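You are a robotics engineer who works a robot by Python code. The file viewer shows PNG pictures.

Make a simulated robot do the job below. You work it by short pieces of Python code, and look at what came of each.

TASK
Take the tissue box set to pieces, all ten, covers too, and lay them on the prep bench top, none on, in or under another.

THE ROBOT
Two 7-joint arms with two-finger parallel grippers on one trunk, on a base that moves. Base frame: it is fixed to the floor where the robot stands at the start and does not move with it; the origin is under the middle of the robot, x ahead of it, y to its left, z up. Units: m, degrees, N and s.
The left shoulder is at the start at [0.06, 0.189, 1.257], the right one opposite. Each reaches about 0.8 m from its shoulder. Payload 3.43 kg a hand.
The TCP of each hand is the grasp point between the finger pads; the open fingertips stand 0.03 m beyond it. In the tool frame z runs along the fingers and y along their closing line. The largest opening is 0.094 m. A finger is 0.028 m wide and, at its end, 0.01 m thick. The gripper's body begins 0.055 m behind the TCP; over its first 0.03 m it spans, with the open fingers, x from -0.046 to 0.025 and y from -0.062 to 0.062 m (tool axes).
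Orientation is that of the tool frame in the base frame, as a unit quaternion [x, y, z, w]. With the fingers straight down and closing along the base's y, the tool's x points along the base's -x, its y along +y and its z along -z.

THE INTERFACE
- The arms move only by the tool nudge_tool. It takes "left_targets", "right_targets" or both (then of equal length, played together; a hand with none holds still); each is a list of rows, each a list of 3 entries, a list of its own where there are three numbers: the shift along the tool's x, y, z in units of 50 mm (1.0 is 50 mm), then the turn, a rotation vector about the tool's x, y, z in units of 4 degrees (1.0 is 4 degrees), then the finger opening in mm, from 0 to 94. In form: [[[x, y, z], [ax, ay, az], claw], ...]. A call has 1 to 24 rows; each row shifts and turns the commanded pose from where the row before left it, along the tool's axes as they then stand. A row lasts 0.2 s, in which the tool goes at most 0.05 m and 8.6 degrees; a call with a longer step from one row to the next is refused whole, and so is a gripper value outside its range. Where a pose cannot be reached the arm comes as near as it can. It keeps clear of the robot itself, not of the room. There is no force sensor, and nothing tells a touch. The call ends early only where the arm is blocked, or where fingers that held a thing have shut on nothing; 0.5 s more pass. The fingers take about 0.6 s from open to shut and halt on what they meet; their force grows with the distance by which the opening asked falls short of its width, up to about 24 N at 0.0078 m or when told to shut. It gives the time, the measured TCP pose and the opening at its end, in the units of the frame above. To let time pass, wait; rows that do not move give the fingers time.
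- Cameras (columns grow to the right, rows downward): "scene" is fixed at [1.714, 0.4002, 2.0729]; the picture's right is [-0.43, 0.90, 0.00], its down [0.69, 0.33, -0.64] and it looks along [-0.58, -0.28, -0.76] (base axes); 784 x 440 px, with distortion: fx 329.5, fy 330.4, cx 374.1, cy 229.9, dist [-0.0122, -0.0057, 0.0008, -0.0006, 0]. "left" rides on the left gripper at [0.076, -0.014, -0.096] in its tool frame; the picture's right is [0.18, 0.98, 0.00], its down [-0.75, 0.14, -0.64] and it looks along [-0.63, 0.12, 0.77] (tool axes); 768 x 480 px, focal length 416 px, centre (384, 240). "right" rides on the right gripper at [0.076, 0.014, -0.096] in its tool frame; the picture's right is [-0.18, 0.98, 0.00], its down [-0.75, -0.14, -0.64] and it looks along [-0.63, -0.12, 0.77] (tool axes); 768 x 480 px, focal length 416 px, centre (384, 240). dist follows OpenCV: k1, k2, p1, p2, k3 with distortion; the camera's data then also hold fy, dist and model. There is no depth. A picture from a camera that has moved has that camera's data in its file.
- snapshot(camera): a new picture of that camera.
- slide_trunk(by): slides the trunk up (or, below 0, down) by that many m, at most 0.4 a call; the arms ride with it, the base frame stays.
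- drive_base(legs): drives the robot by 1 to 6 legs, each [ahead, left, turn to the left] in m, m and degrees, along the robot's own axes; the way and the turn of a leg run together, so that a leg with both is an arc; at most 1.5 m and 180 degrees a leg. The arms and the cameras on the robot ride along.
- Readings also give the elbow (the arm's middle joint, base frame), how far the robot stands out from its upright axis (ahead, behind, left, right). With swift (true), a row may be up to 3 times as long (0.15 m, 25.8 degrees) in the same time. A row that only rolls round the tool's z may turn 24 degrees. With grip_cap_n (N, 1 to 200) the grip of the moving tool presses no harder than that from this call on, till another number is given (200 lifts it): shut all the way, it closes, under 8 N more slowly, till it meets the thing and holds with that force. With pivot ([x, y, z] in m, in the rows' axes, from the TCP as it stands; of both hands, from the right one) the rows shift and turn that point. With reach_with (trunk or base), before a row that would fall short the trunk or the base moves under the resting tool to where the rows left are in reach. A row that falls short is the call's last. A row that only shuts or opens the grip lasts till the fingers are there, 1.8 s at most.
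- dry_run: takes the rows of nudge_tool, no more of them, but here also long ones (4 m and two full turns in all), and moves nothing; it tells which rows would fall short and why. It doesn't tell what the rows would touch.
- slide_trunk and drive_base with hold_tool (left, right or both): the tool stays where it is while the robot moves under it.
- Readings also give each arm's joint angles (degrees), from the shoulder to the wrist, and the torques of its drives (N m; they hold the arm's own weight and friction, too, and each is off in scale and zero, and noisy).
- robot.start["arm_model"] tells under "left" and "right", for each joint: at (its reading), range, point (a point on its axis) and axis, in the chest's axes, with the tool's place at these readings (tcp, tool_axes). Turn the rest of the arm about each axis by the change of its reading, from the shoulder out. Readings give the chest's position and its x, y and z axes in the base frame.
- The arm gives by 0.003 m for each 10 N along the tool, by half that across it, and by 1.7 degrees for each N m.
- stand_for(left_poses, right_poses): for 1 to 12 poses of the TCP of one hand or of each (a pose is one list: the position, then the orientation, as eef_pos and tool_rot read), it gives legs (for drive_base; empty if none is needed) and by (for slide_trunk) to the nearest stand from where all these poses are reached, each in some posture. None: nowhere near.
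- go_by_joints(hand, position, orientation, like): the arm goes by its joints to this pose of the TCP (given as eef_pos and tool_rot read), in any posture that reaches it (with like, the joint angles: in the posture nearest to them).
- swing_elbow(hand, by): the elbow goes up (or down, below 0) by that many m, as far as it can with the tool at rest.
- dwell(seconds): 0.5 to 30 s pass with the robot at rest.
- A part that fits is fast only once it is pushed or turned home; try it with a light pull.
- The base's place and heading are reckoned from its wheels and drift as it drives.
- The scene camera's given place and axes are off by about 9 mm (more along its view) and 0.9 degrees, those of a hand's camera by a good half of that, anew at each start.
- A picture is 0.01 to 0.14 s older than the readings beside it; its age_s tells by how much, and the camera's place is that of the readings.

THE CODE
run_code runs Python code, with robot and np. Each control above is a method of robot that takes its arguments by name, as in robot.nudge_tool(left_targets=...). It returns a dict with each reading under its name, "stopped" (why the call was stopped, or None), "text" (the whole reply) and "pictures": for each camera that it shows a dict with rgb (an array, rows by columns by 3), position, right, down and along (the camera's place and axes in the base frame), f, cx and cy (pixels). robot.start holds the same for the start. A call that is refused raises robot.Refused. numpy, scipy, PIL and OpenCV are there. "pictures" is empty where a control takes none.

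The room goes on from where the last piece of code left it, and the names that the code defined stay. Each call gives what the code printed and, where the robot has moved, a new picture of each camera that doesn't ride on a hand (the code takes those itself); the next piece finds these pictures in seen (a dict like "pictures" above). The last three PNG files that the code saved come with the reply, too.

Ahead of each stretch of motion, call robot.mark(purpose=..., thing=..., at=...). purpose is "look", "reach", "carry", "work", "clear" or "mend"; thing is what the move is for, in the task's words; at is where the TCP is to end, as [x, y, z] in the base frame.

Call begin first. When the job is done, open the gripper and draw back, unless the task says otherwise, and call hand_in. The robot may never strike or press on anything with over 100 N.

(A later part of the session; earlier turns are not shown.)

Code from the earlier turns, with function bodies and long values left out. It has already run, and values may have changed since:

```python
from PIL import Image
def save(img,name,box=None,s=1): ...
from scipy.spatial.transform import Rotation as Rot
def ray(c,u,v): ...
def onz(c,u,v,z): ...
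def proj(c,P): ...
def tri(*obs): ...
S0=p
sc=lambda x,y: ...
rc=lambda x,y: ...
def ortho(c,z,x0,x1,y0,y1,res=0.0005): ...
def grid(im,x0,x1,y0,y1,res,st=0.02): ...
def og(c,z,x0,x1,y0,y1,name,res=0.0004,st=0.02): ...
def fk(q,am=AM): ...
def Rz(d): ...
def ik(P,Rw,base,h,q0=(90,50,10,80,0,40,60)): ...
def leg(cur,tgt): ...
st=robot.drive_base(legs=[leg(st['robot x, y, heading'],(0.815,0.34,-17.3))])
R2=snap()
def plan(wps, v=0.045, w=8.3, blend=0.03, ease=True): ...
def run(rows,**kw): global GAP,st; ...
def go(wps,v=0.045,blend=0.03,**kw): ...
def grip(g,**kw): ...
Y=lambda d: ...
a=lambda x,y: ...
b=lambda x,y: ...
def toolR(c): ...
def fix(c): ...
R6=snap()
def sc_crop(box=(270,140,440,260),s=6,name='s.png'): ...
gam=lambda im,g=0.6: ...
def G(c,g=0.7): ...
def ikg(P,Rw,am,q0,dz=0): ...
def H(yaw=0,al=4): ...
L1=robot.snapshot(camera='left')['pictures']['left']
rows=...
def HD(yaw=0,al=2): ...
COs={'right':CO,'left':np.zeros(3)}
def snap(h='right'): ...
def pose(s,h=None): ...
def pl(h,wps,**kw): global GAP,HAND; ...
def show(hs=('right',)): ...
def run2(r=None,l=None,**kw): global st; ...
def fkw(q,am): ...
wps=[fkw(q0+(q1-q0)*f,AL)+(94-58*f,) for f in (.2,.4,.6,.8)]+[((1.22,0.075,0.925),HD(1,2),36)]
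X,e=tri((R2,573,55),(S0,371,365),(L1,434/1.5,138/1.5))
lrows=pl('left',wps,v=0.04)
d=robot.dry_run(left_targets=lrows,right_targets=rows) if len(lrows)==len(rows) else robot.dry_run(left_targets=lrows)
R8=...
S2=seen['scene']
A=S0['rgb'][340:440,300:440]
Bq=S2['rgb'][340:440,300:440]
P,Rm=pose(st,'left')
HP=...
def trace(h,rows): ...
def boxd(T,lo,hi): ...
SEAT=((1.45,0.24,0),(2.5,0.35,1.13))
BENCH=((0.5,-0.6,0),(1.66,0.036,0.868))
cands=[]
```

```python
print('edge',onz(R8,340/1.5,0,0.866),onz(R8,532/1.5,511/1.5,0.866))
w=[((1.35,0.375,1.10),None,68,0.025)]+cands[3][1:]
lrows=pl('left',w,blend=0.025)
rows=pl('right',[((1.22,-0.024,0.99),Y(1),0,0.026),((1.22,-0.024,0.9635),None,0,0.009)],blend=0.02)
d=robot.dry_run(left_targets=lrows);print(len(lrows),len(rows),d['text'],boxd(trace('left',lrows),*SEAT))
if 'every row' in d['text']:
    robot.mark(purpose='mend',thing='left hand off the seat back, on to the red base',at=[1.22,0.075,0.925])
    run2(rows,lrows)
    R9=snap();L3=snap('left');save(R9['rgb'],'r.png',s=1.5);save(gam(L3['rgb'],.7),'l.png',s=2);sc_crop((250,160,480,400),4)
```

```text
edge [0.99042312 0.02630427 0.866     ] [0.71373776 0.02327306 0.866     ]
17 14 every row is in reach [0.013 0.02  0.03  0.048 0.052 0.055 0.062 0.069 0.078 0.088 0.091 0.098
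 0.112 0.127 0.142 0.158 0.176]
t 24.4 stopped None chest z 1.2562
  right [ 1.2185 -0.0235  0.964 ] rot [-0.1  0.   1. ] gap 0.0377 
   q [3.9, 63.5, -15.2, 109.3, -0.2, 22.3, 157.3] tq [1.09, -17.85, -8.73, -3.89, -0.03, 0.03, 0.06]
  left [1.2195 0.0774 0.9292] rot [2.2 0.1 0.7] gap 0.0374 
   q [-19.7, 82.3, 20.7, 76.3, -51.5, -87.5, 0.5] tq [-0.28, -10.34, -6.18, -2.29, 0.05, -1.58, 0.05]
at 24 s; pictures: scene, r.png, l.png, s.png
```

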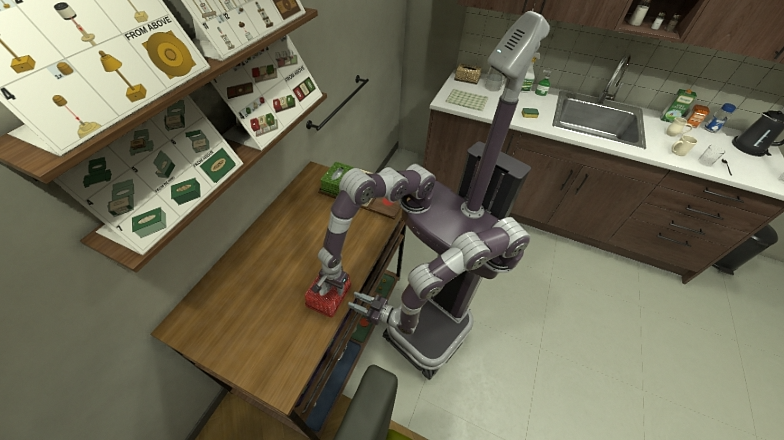

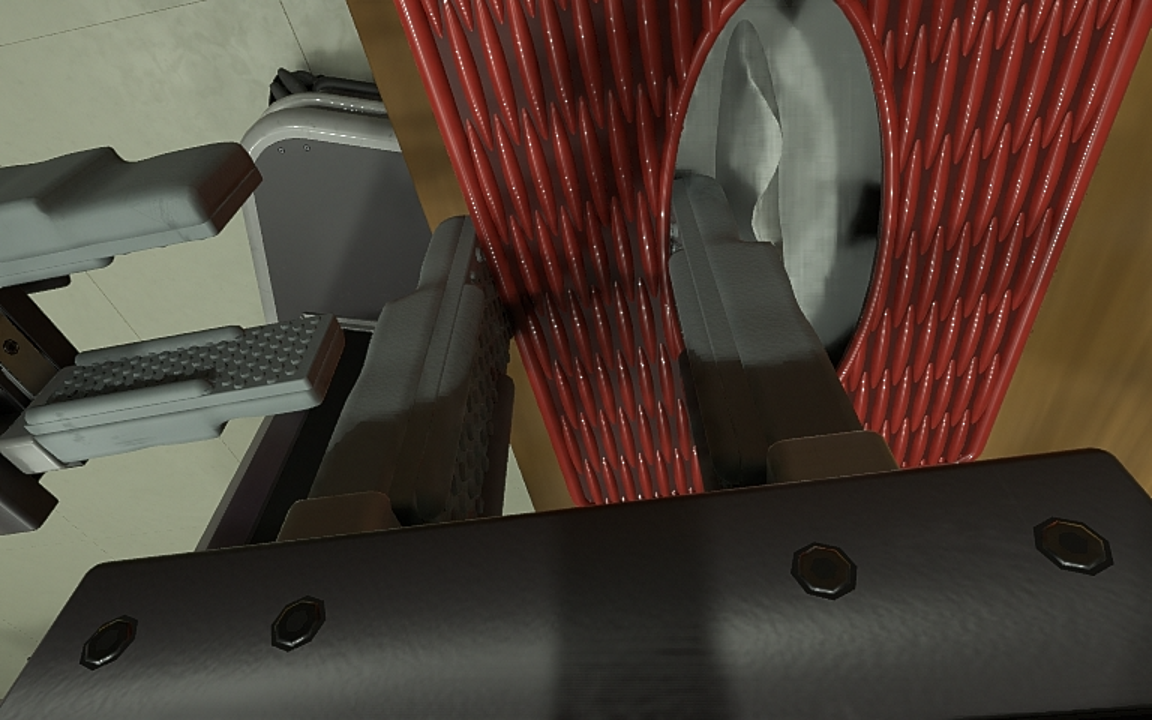

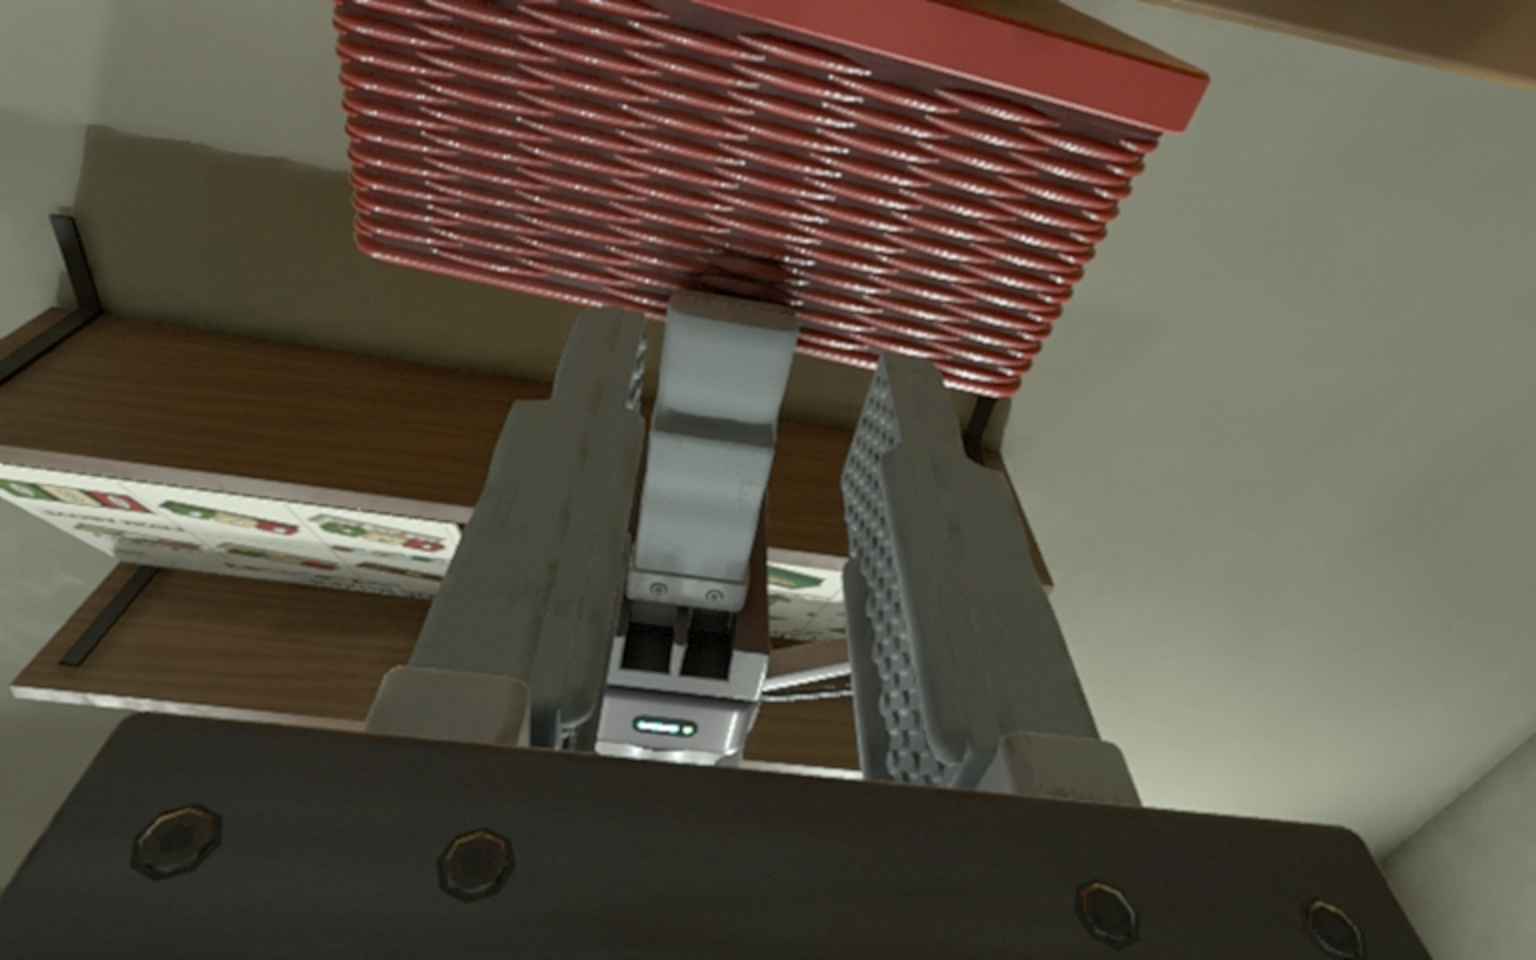

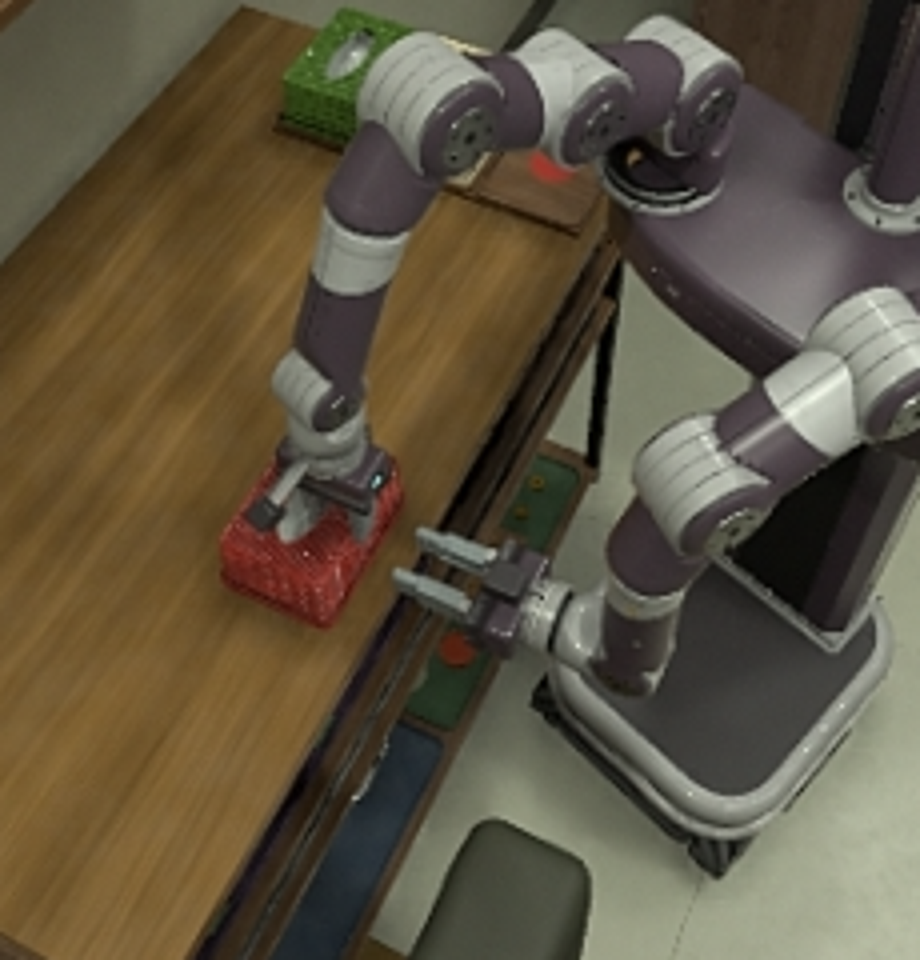

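```python
def ony(c,u,v,y):
    o,d=ray(c,u,v); return (o+d*(y-o[1])/d[1]).round(4)
h=lambda u,v:(u/2-.25,v/2-.25)
print(L3['position'])
for n,uv,y in [('edge',(1140,0),.029),('edge',(1536,85),.029),('base bottom',(1209,78),.001),('base bottom',(950,0),.001),('rim',(1183,132),.001),('rim',(690,0),.001),('top',(365,255),-.005),('top',(1012,397),-.005),('rfinger',(672,290),-.003),('rfinger',(797,309),-.003)]: print(n,ony(L3,*h(*uv),y))
g=lambda u,v:(u/1.5-.17,v/1.5-.17)
print('left tips by right cam',onz(R9,*g(222,232),0.942),onz(R9,*g(305,377),0.942),onz(R9,*g(263,178),0.914),onz(R9,*g(333,313),0.914))
print('edge R9',[ (onz(R9,*g(345,0),z).round(4),onz(R9,*g(535,511),z).round(4)) for z in (0.866,0.855)])
for nm,c in (('R6',R6),('R9',R9)):
    cc=dict(c);cc['position']=c['position']-c['tcp']
    save(ortho(cc,-0.0137,-0.1,0.06,-0.12,0.04,0.0003),nm+'.png')
save(np.hstack([np.array(Image.open('R6.png')),np.array(Image.open('R9.png'))]),'a.png')
import os;os.remove('R6.png');os.remove('R9.png')
print('shelf',tri((L3,*h(1052,585)),(S0,136,270)))
```

```text
[1.20561894 0.1741783  0.85002911]
edge [1.2685 0.029  0.859 ]
edge [1.3387 0.029  0.8585]
base bottom [1.300e+00 1.000e-03 8.706e-01]
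base bottom [1.2462e+00 1.0000e-03 8.6710e-01]
rim [1.2998e+00 1.0000e-03 8.8080e-01]
rim [1.1995e+00 1.0000e-03 8.7570e-01]
top [ 1.1344 -0.005   0.9392]
top [ 1.2913 -0.005   0.9497]
rfinger [ 1.2027 -0.003   0.9346]
rfinger [ 1.2319 -0.003   0.9343]
left tips by right cam [1.24176992 0.04814056 0.942     ] [1.20122099 0.04880574 0.942     ] [1.24167513 0.05059797 0.914     ] [1.20096971 0.05037218 0.914     ]
edge R9 [(array([1.2686, 0.0326, 0.866 ]), array([1.0385, 0.0285, 0.866 ])), (array([1.2673, 0.0364, 0.855 ]), array([1.024 , 0.0322, 0.855 ]))]
shelf (array([ 1.5661, -0.3682,  1.3427]), [0.0099, 0.0099])
at 24 s; pictures: a.png
```

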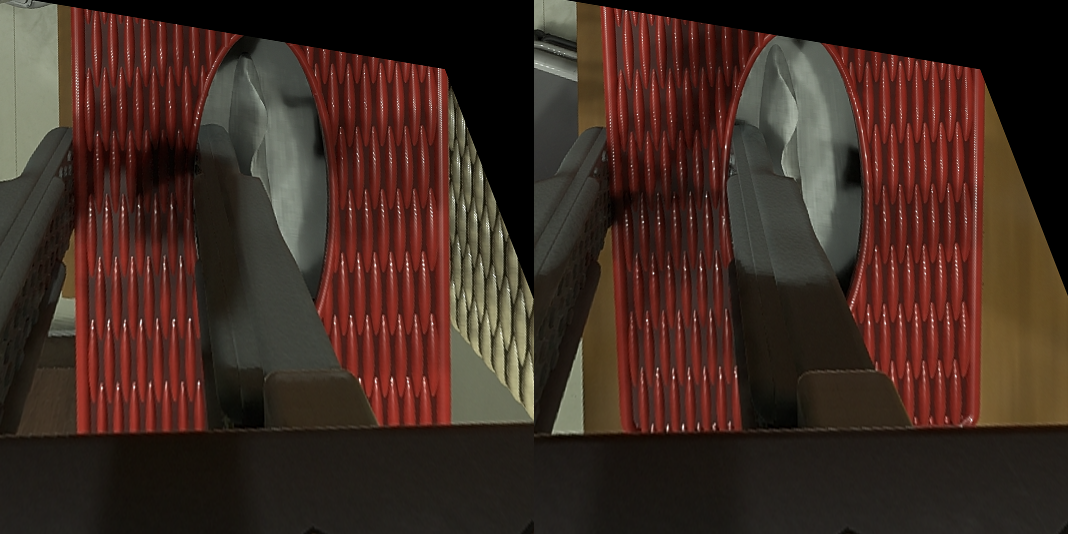

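```python
robot.mark(purpose='carry',thing='red tissue box (cover, pack and base)',at=[1.219,-0.0235,0.957])
run2(pl('right',[((1.219,-0.0235,0.957),None,0,0.004)]))
R10=snap();L4=snap('left');save(R10['rgb'],'r.png',s=1.5);save(gam(L4['rgb'],.7),'l.png',s=2)
def elev(c,y,x0,x1,z0,z1,name,res=0.0002,stp=0.01):
    M=np.array([[0,0,1.],[1,0,0],[0,1,0]]);cc=dict(c)
    for k in('position','right','down','along'): cc[k]=M@c[k]
    og(G(cc),y,z0,z1,x0,x1,name,res,stp)
elev(L4,0.001,1.10,1.34,0.85,0.97,'e.png')
```

```text
t 25.1 stopped None chest z 1.2562
  right [ 1.2197 -0.0232  0.9571] rot [0.  0.1 1.1] gap 0.0377 
   q [3.8, 64.6, -15.0, 108.2, -0.3, 22.3, 157.4] tq [1.2, -17.58, -8.05, -3.26, -0.01, -0.21, 0.06]
at 25 s; pictures: scene, r.png, l.png, e.png
```

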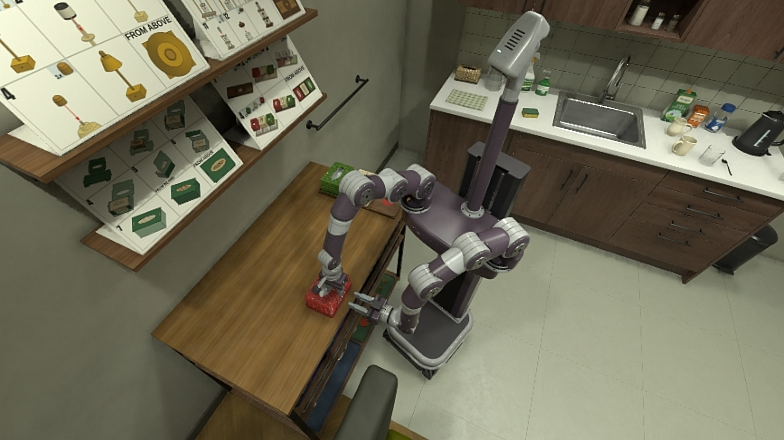

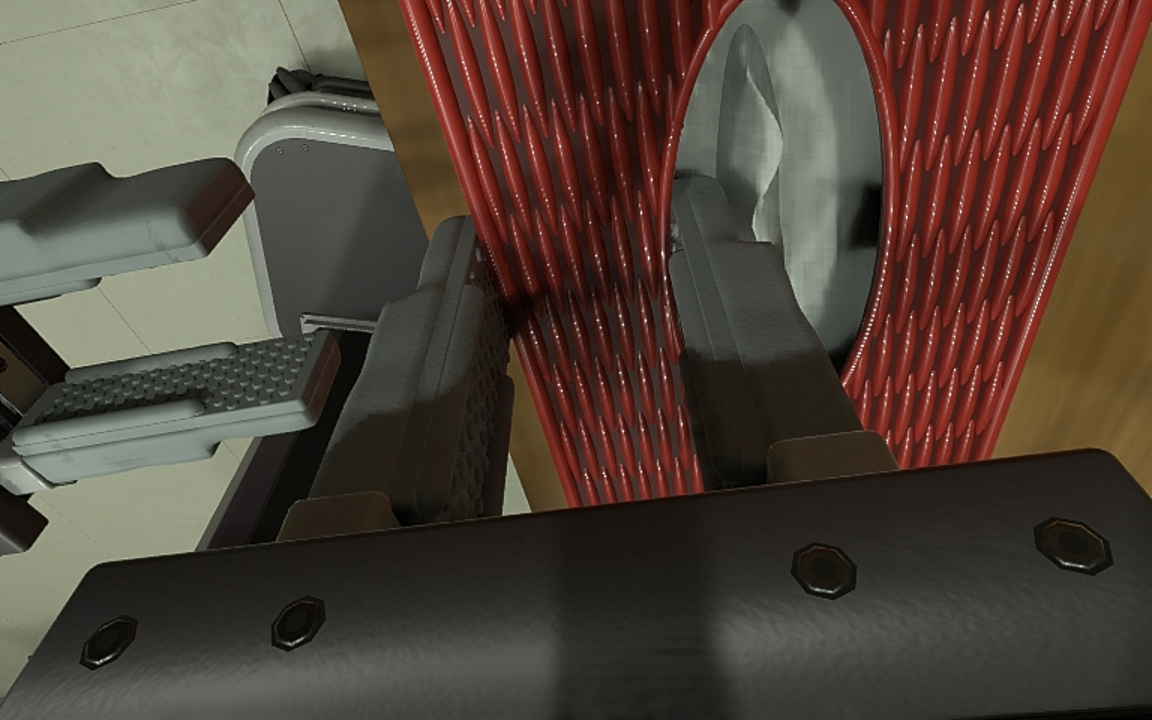

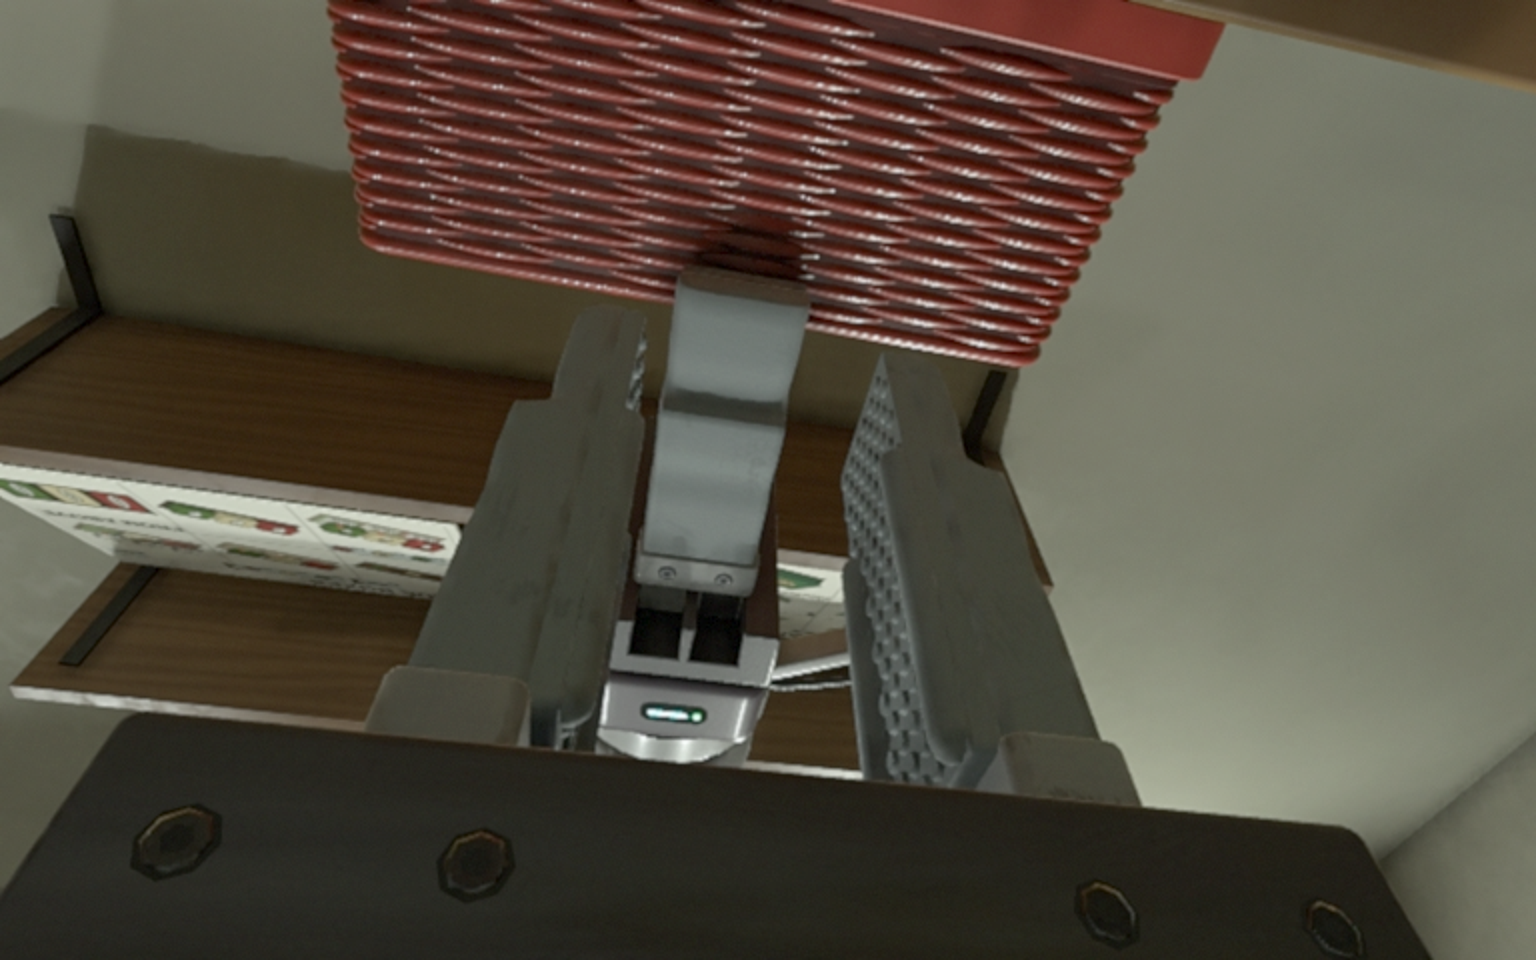

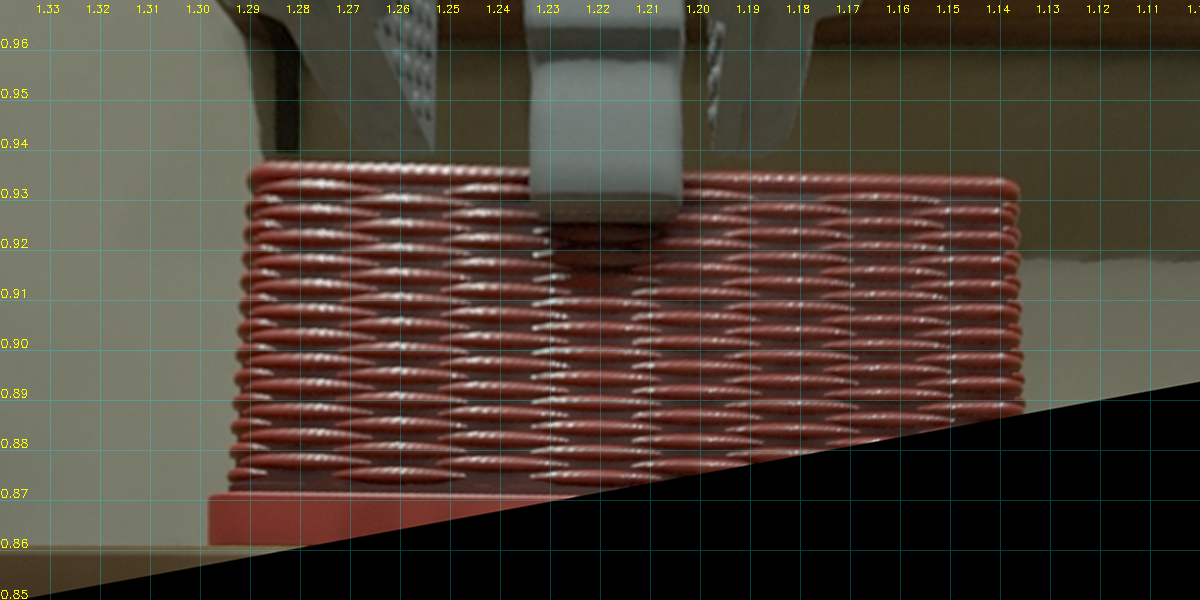

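```python
robot.mark(purpose='reach',thing='red base',at=[1.218,0.026,0.8865])
lrows=pl('left',[((1.218,0.042,0.896),HD(1,0),36,0.02),((1.218,0.027,0.891),None,36,0.006),((1.218,0.026,0.8868),None,36,0.004)],blend=0.004)
d=robot.dry_run(left_targets=lrows);print(d['text'])
if 'every row' in d['text']:
    run2(None,lrows)
    R11=snap();L5=snap('left');save(R11['rgb'],'r.png',s=1.5);save(gam(L5['rgb'],.7),'l.png',s=2)
```

```text
every row is in reach
t 26.9 stopped None chest z 1.2562
  left [1.2181 0.0268 0.8857] rot [-0.1 -0.1  0.9] gap 0.0374 
   q [-26.1, 97.1, 13.9, 58.9, -45.3, -83.1, 7.0] tq [-1.32, -10.73, -6.24, -2.99, 0.14, -0.95, 0.08]
at 27 s; pictures: scene, r.png, l.png
```

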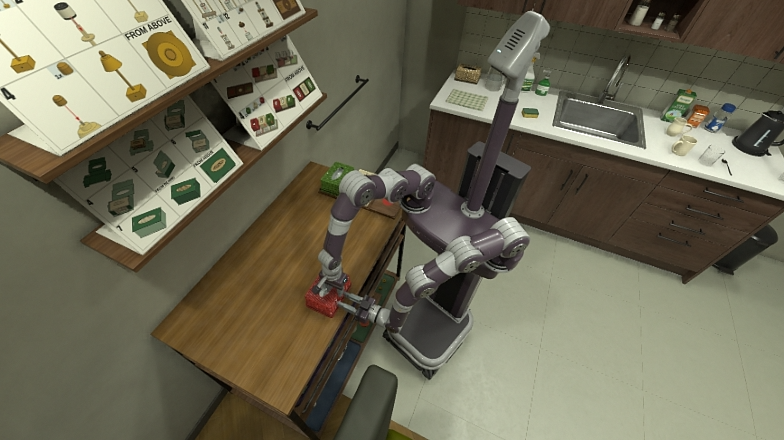

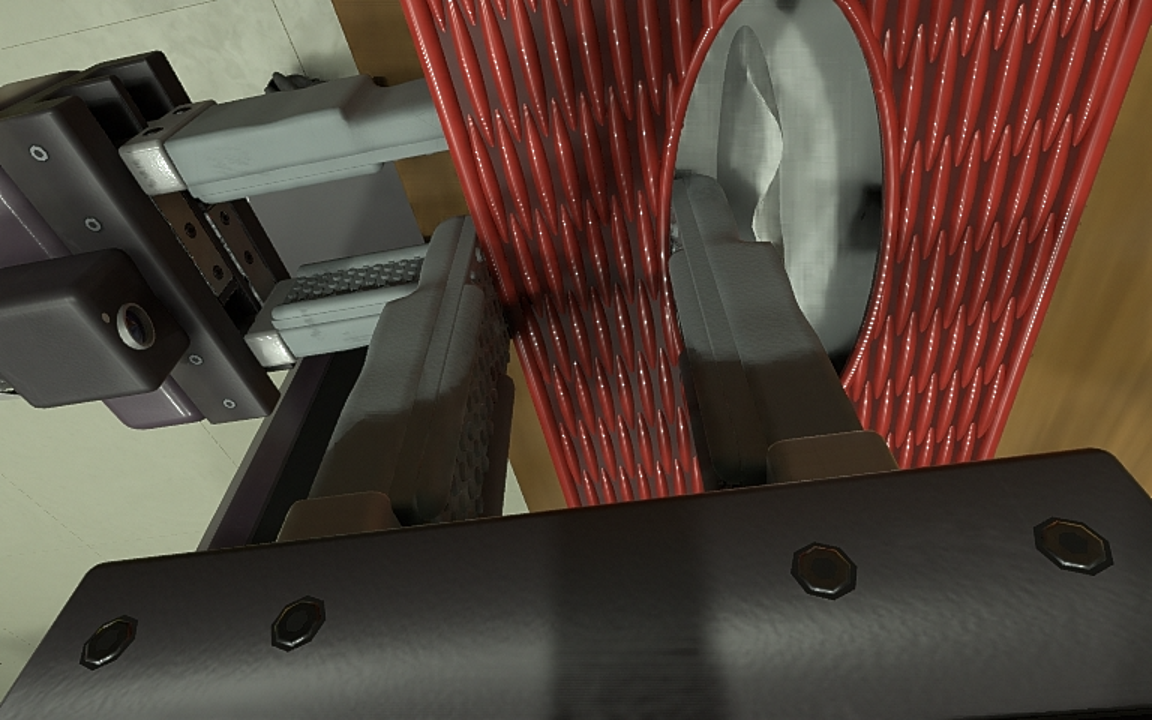

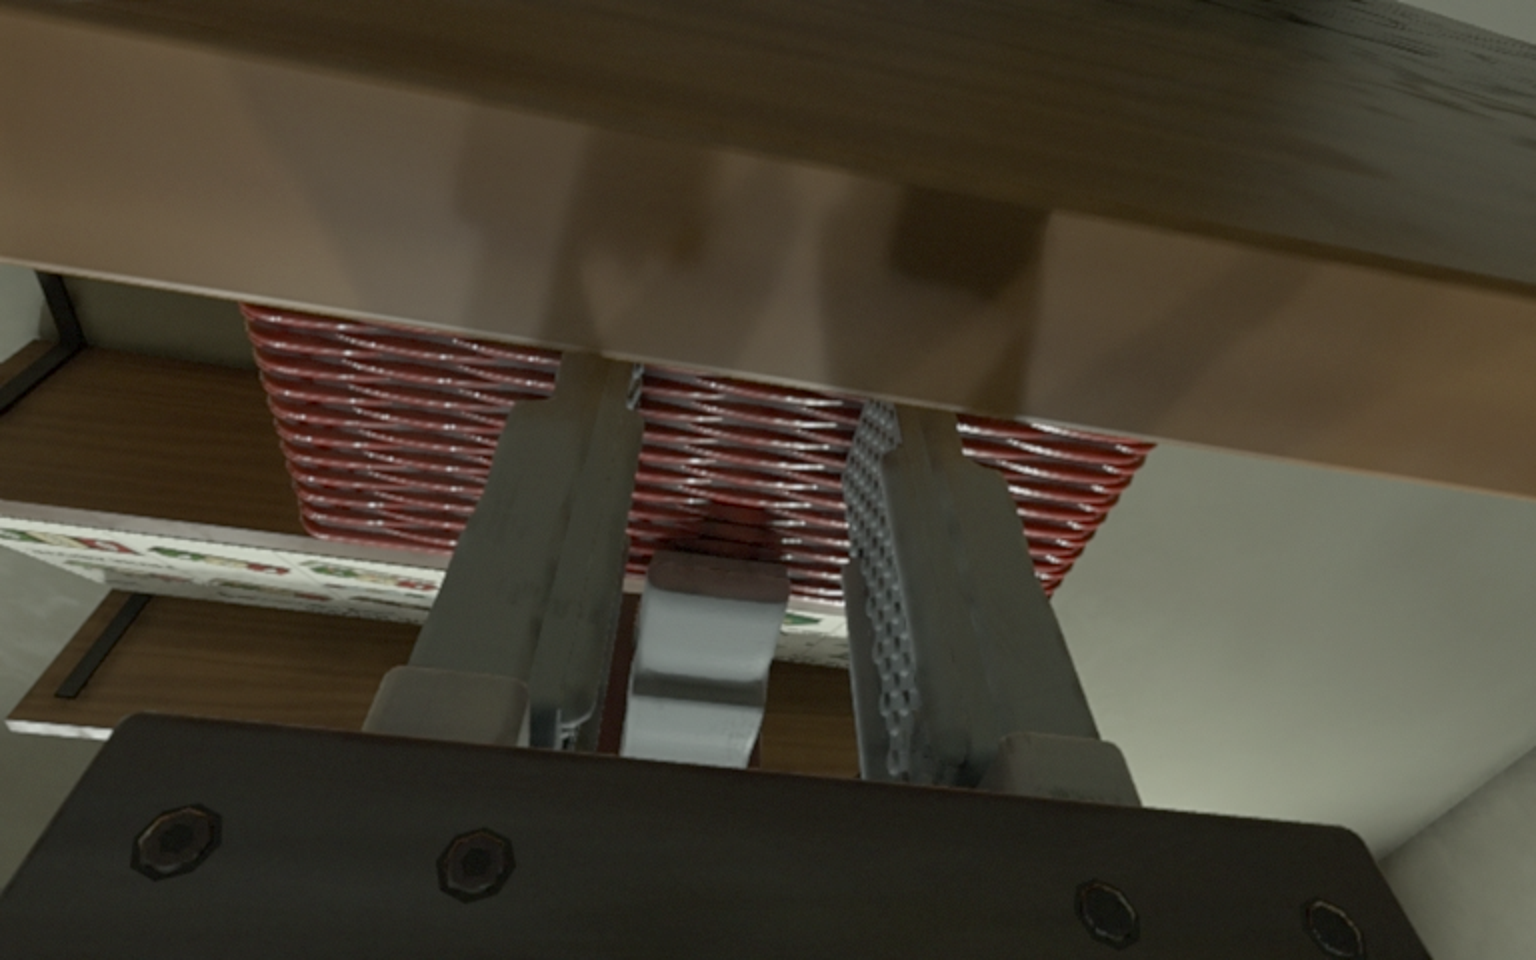

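```python
robot.mark(purpose='work',thing='red cover',at=[1.2195,-0.0232,0.972])
run2(pl('right',[((1.2195,-0.023,0.972),None,0,0.003)]),grip_cap_n=200)
R12=snap();L6=snap('left');save(R12['rgb'],'r.png',s=1.5);save(gam(L6['rgb'],.7),'l.png',s=2);show(['left'])
```

```text
t 28.3 stopped None chest z 1.2562
  right [ 1.2177 -0.0231  0.9735] rot [-0.6  0.1  1.3] gap 0.0372 
   q [3.4, 62.0, -15.1, 109.9, -1.7, 23.1, 158.9] tq [0.37, -18.26, -8.44, -3.4, 0.05, 0.14, 0.02]
t 28.3 stopped None chest z 1.2562
  left [1.218  0.0264 0.8856] rot [-0.2 -0.1  1. ] gap 0.0374 
   q [-26.2, 97.1, 13.9, 58.9, -45.3, -83.1, 7.0] tq [-1.2, -10.4, -6.2, -3.14, 0.04, -0.91, 0.11]
at 28 s; pictures: scene, r.png, l.png
```

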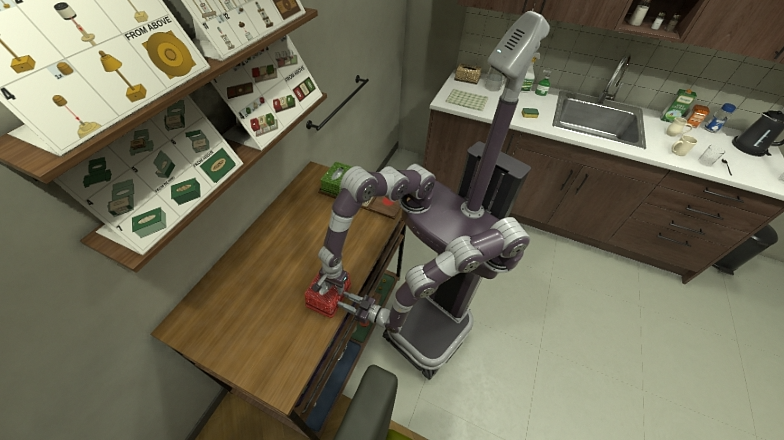

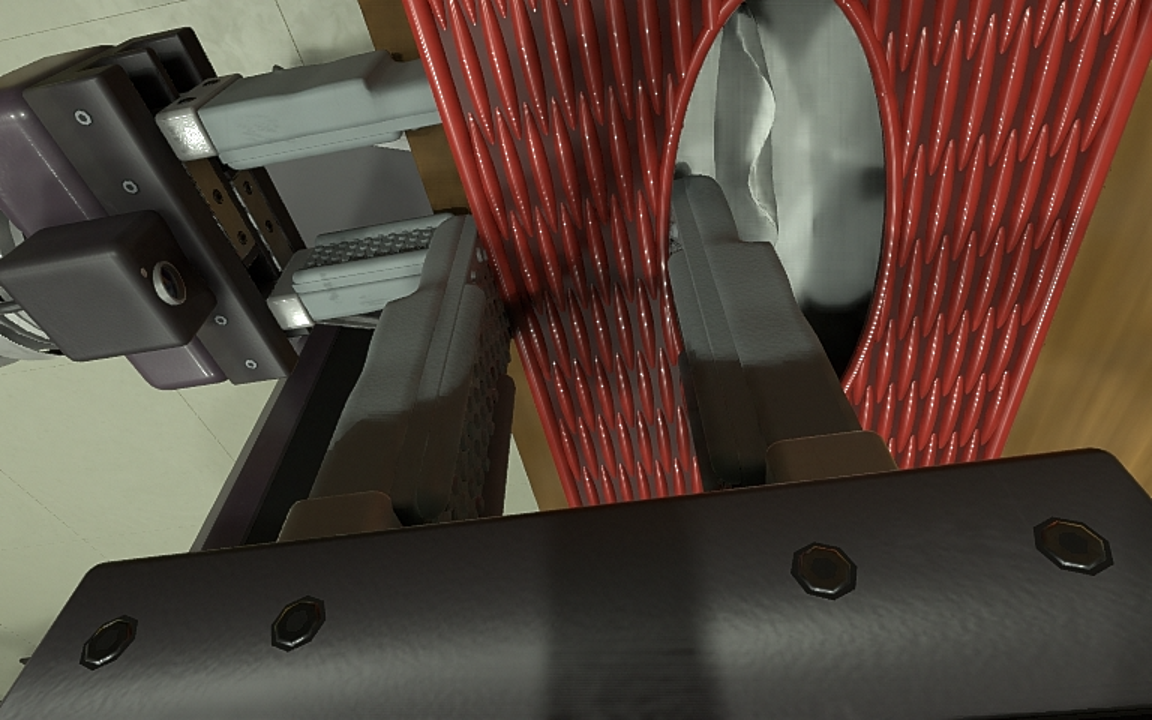

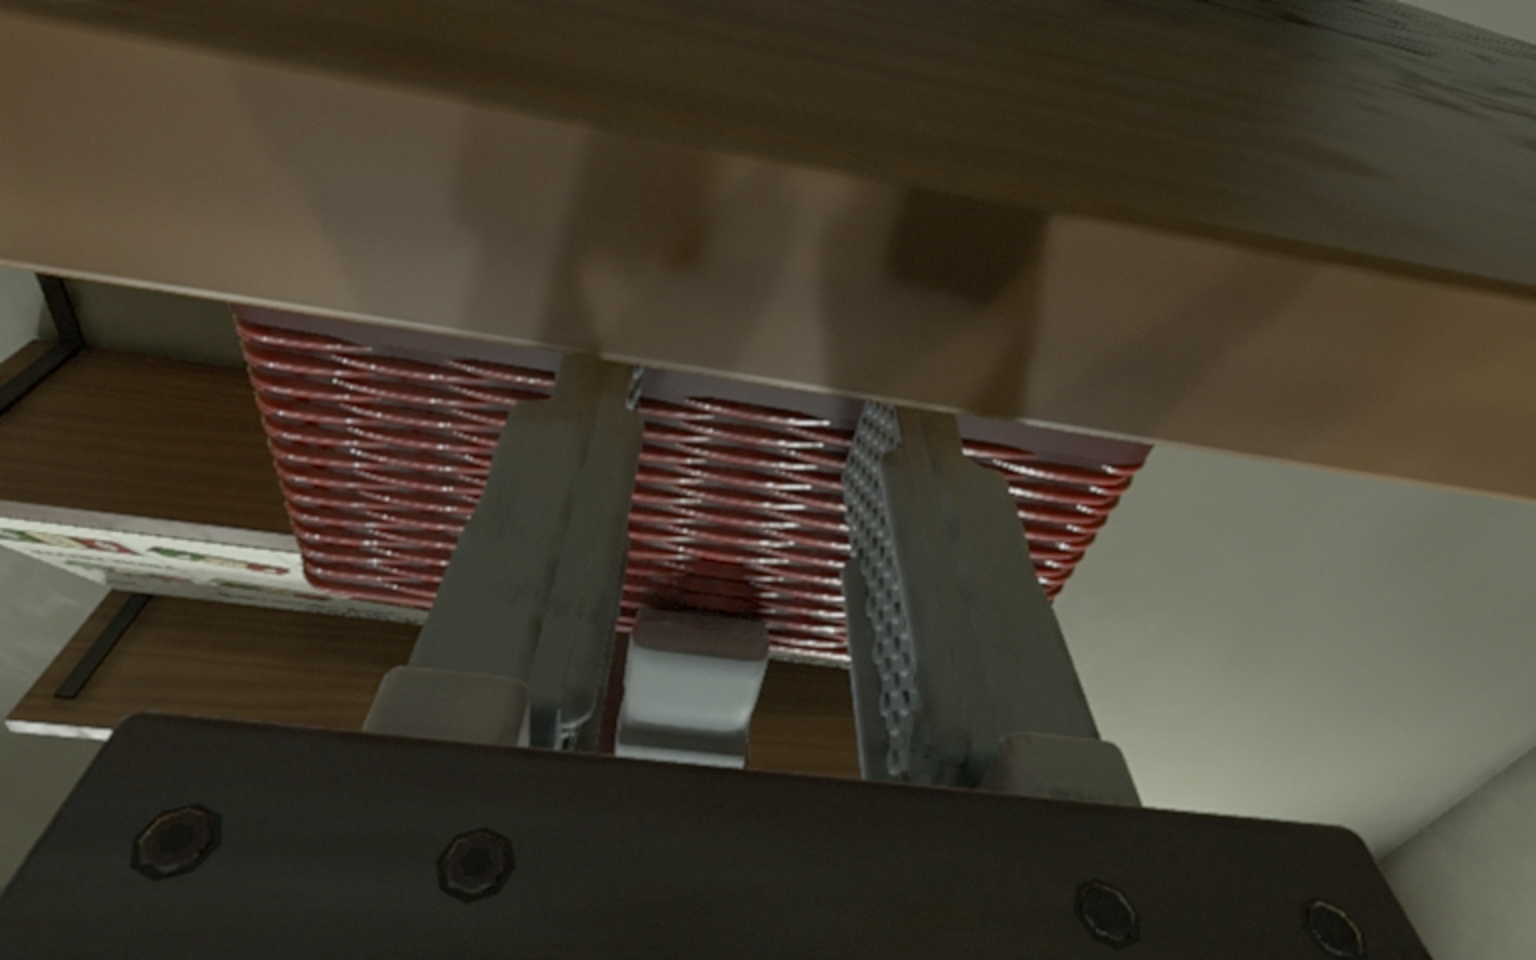

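```python
rows=pl('right',[((1.218,-0.025,1.05),Y(1),0,0.02),((1.26,-0.177,1.05),None,0,0.03),((1.26,-0.177,0.972),None,0,0.025),((1.26,-0.177,0.9525),None,0,0.007)],blend=0.015)
print(len(rows),robot.dry_run(right_targets=rows)['text'])
for yaw in (1,-15):
    t=pl('left',[((1.218,0.07,0.897),None,36,0.02),((1.025,0.07,0.895),HD(yaw,0),36),((1.025,0.023,0.885),None,36)])
    print(yaw,len(t),robot.dry_run(left_targets=t)['text'])
for yaw in (1,-20,-35,-45):
    t=pl('left',[((1.218,0.07,0.897),None,36),((1.025,0.07,0.895),HD(1,0),36),((0.87,0.06,0.895),HD(yaw,0),36),((0.85,0.02,0.885),None,36)])
    print(yaw,len(t),robot.dry_run(left_targets=t)['text'])
```

```text
15 every row is in reach
1 8 every row is in reach
-15 8 every row is in reach
1 10 left hand would fall short: row 6, 7, 8, 9, 10 (row 6: the arm would meet the robot's body; short by 0.011 m and 0.0 degrees; the last pose is in reach with the trunk moved by -0.55 m; with reach_with the robot looks for a place from which the rows are in reach)
-20 10 left hand would fall short: row 7, 8, 9, 10 (row 7: the arm would meet the robot's body; short by 0.041 m and 5.0 degrees; the last pose is in reach with the trunk moved by -0.6 m; with reach_with the robot looks for a place from which the rows are in reach)
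-35 11 left hand would fall short: row 9, 10, 11 (row 9: the arm would meet the robot's body; short by 0.035 m and 8.0 degrees; the last pose is in reach with the trunk moved by -0.6 m; with reach_with the robot looks for a place from which the rows are in reach)
-45 12 left hand would fall short: row 11, 12 (row 11: the arm would meet the robot's body; short by 0.012 m and 4.0 degrees; the last pose is in reach with the trunk moved by -0.05 m; with reach_with the robot looks for a place from which the rows are in reach)
at 28 s; pictures: scene
```

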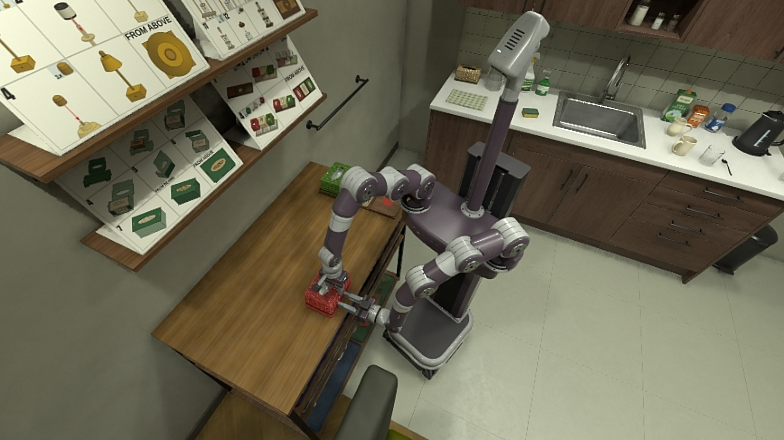

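```python
Z=lambda g,n:[[[0,0,0],[0,0,0],g]]*n
lrows=Z(36,3)+pl('left',[((1.218,0.034,0.892),None,36,0.008),((1.21,0.07,0.90),None,36,0.02),((1.025,0.07,0.90),HD(1,0),36,0.03)],blend=0.015)
print(len(lrows),robot.dry_run(left_targets=lrows)['text'])
robot.mark(purpose='carry',thing='red cover',at=[1.26,-0.177,0.9525])
run2(rows,lrows)
R13=snap();save(R13['rgb'],'r.png',s=1.5);sc_crop((260,230,400,340),7)
```

```text
13 every row is in reach
t 31.9 stopped None chest z 1.2568
  right [ 1.2607 -0.1779  0.9558] rot [ 0.3 -0.3  0.9] gap 0.0372 
   q [17.8, 80.2, -16.3, 70.0, 0.7, 46.1, 142.8] tq [0.11, -14.73, -6.6, -3.13, 0.32, -0.41, 0.07]
  left [1.0251 0.0701 0.8981] rot [-0.1 -0.   0.8] gap 0.0374 
   q [-52.4, 87.8, 27.0, 84.8, -19.8, -108.6, -6.5] tq [0.37, -9.44, -4.25, 0.14, -0.22, -1.6, 0.0]
at 32 s; pictures: scene, r.png, s.png
```

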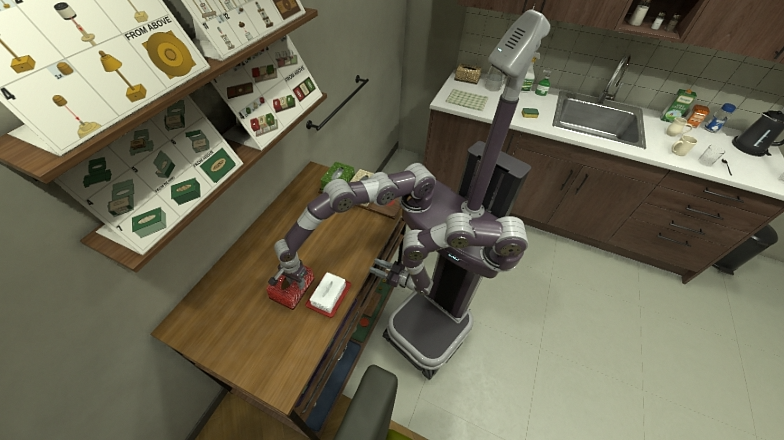

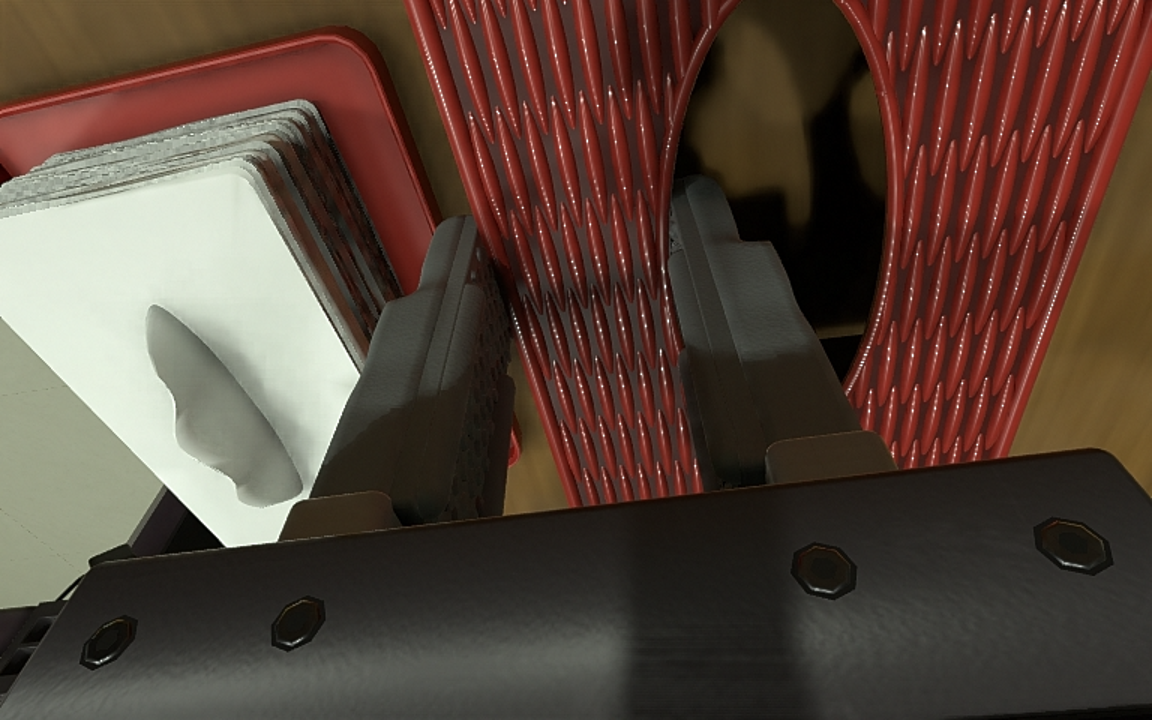

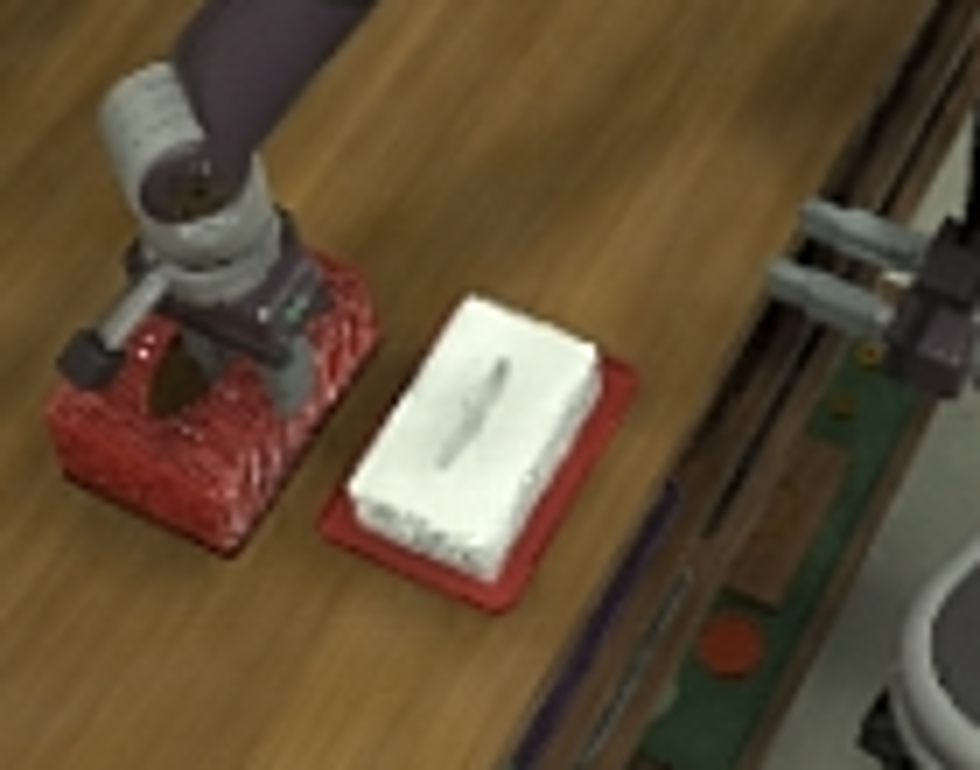

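```python
print(R13['position'])
print('bottom corner',onz(R13,*g(315,101),0.864))
for z in (0.91,0.915,0.92): print(z,'top corner',onz(R13,*g(243,163),z).round(4),'near edge',onz(R13,*g(0,218),z).round(4),'+y edge',onz(R13,*g(0,262),z).round(4),onz(R13,*g(225,545),z).round(4),'-y edge',onz(R13,*g(255,185),z).round(4),onz(R13,*g(357,372),z).round(4),'tuft',onz(R13,*g(153,305),z).round(4),onz(R13,*g(300,495),z).round(4))
og(R13,0.915,1.1,1.33,-0.2,0.04,'a.png',0.0003,0.01)
```

```text
[ 1.33318878 -0.18982474  1.05078892]
bottom corner [ 1.28963261 -0.1034325   0.864     ]
0.91 top corner [ 1.29  -0.102  0.91 ] near edge [ 1.287  -0.0348  0.91  ] +y edge [ 1.2758 -0.0253  0.91  ] [ 1.1479 -0.0166  0.91  ] -y edge [ 1.2845 -0.1021  0.91  ] [ 1.2245 -0.1031  0.91  ] tuft [ 1.2568 -0.0569  0.91  ] [ 1.1725 -0.0599  0.91  ]
0.915 top corner [ 1.2915 -0.1051  0.915 ] near edge [ 1.2887 -0.0403  0.915 ] +y edge [ 1.2779 -0.0311  0.915 ] [ 1.1545 -0.0227  0.915 ] -y edge [ 1.2862 -0.1052  0.915 ] [ 1.2284 -0.1062  0.915 ] tuft [ 1.2595 -0.0617  0.915 ] [ 1.1782 -0.0645  0.915 ]
0.92 top corner [ 1.2931 -0.1082  0.92  ] near edge [ 1.2903 -0.0458  0.92  ] +y edge [ 1.2799 -0.0369  0.92  ] [ 1.1611 -0.0289  0.92  ] -y edge [ 1.288  -0.1083  0.92  ] [ 1.2323 -0.1093  0.92  ] tuft [ 1.2622 -0.0664  0.92  ] [ 1.1839 -0.0691  0.92  ]
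at 32 s; pictures: a.png
```

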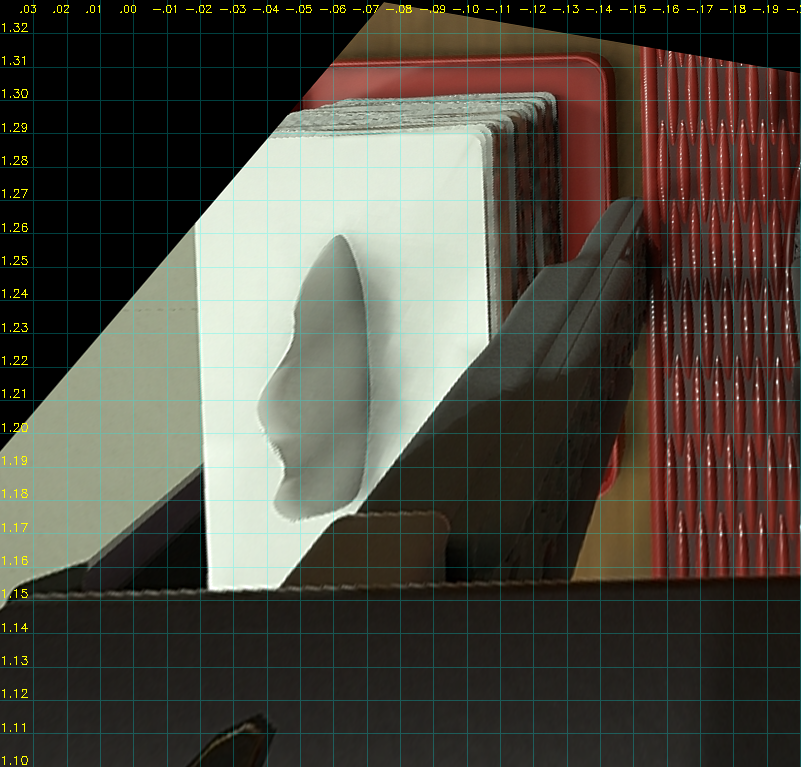

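```python
robot.mark(purpose='clear',thing='red cover',at=[1.26,-0.177,0.995])
run2([[[0,0,-0.05],[0,0,0],52]])
robot.mark(purpose='reach',thing='tissue pack of the red box',at=[1.216,-0.0605,0.91])
run2(pl('right',[((1.26,-0.177,1.0),Y(1),54,0.02),((1.222,-0.075,0.995),Y(1.5),94,0.035),((1.216,-0.0605,0.962),None,94,0.02)],blend=0.015))
R14=snap();save(R14['rgb'],'r.png',s=2);og(R14,0.912,1.1,1.33,-0.2,0.04,'a.png',0.0003,0.01)
```

```text
t 32.7 stopped None chest z 1.2574
  right [ 1.261  -0.1755  0.9536] rot [0.3 0.1 0.9] gap 0.0521 
   q [17.6, 79.9, -16.1, 70.6, 0.1, 45.7, 143.4] tq [1.16, -19.37, -10.02, -5.0, 0.02, 0.1, 0.12]
t 34.6 stopped None chest z 1.2575
  right [ 1.2143 -0.0577  0.9605] rot [ 0.1 -0.1  1.5] gap 0.0939 
   q [8.2, 61.5, -7.7, 102.3, 0.0, 23.8, 152.2] tq [1.24, -17.64, -8.11, -3.24, 0.03, -0.06, 0.07]
at 35 s; pictures: scene, r.png, a.png
```

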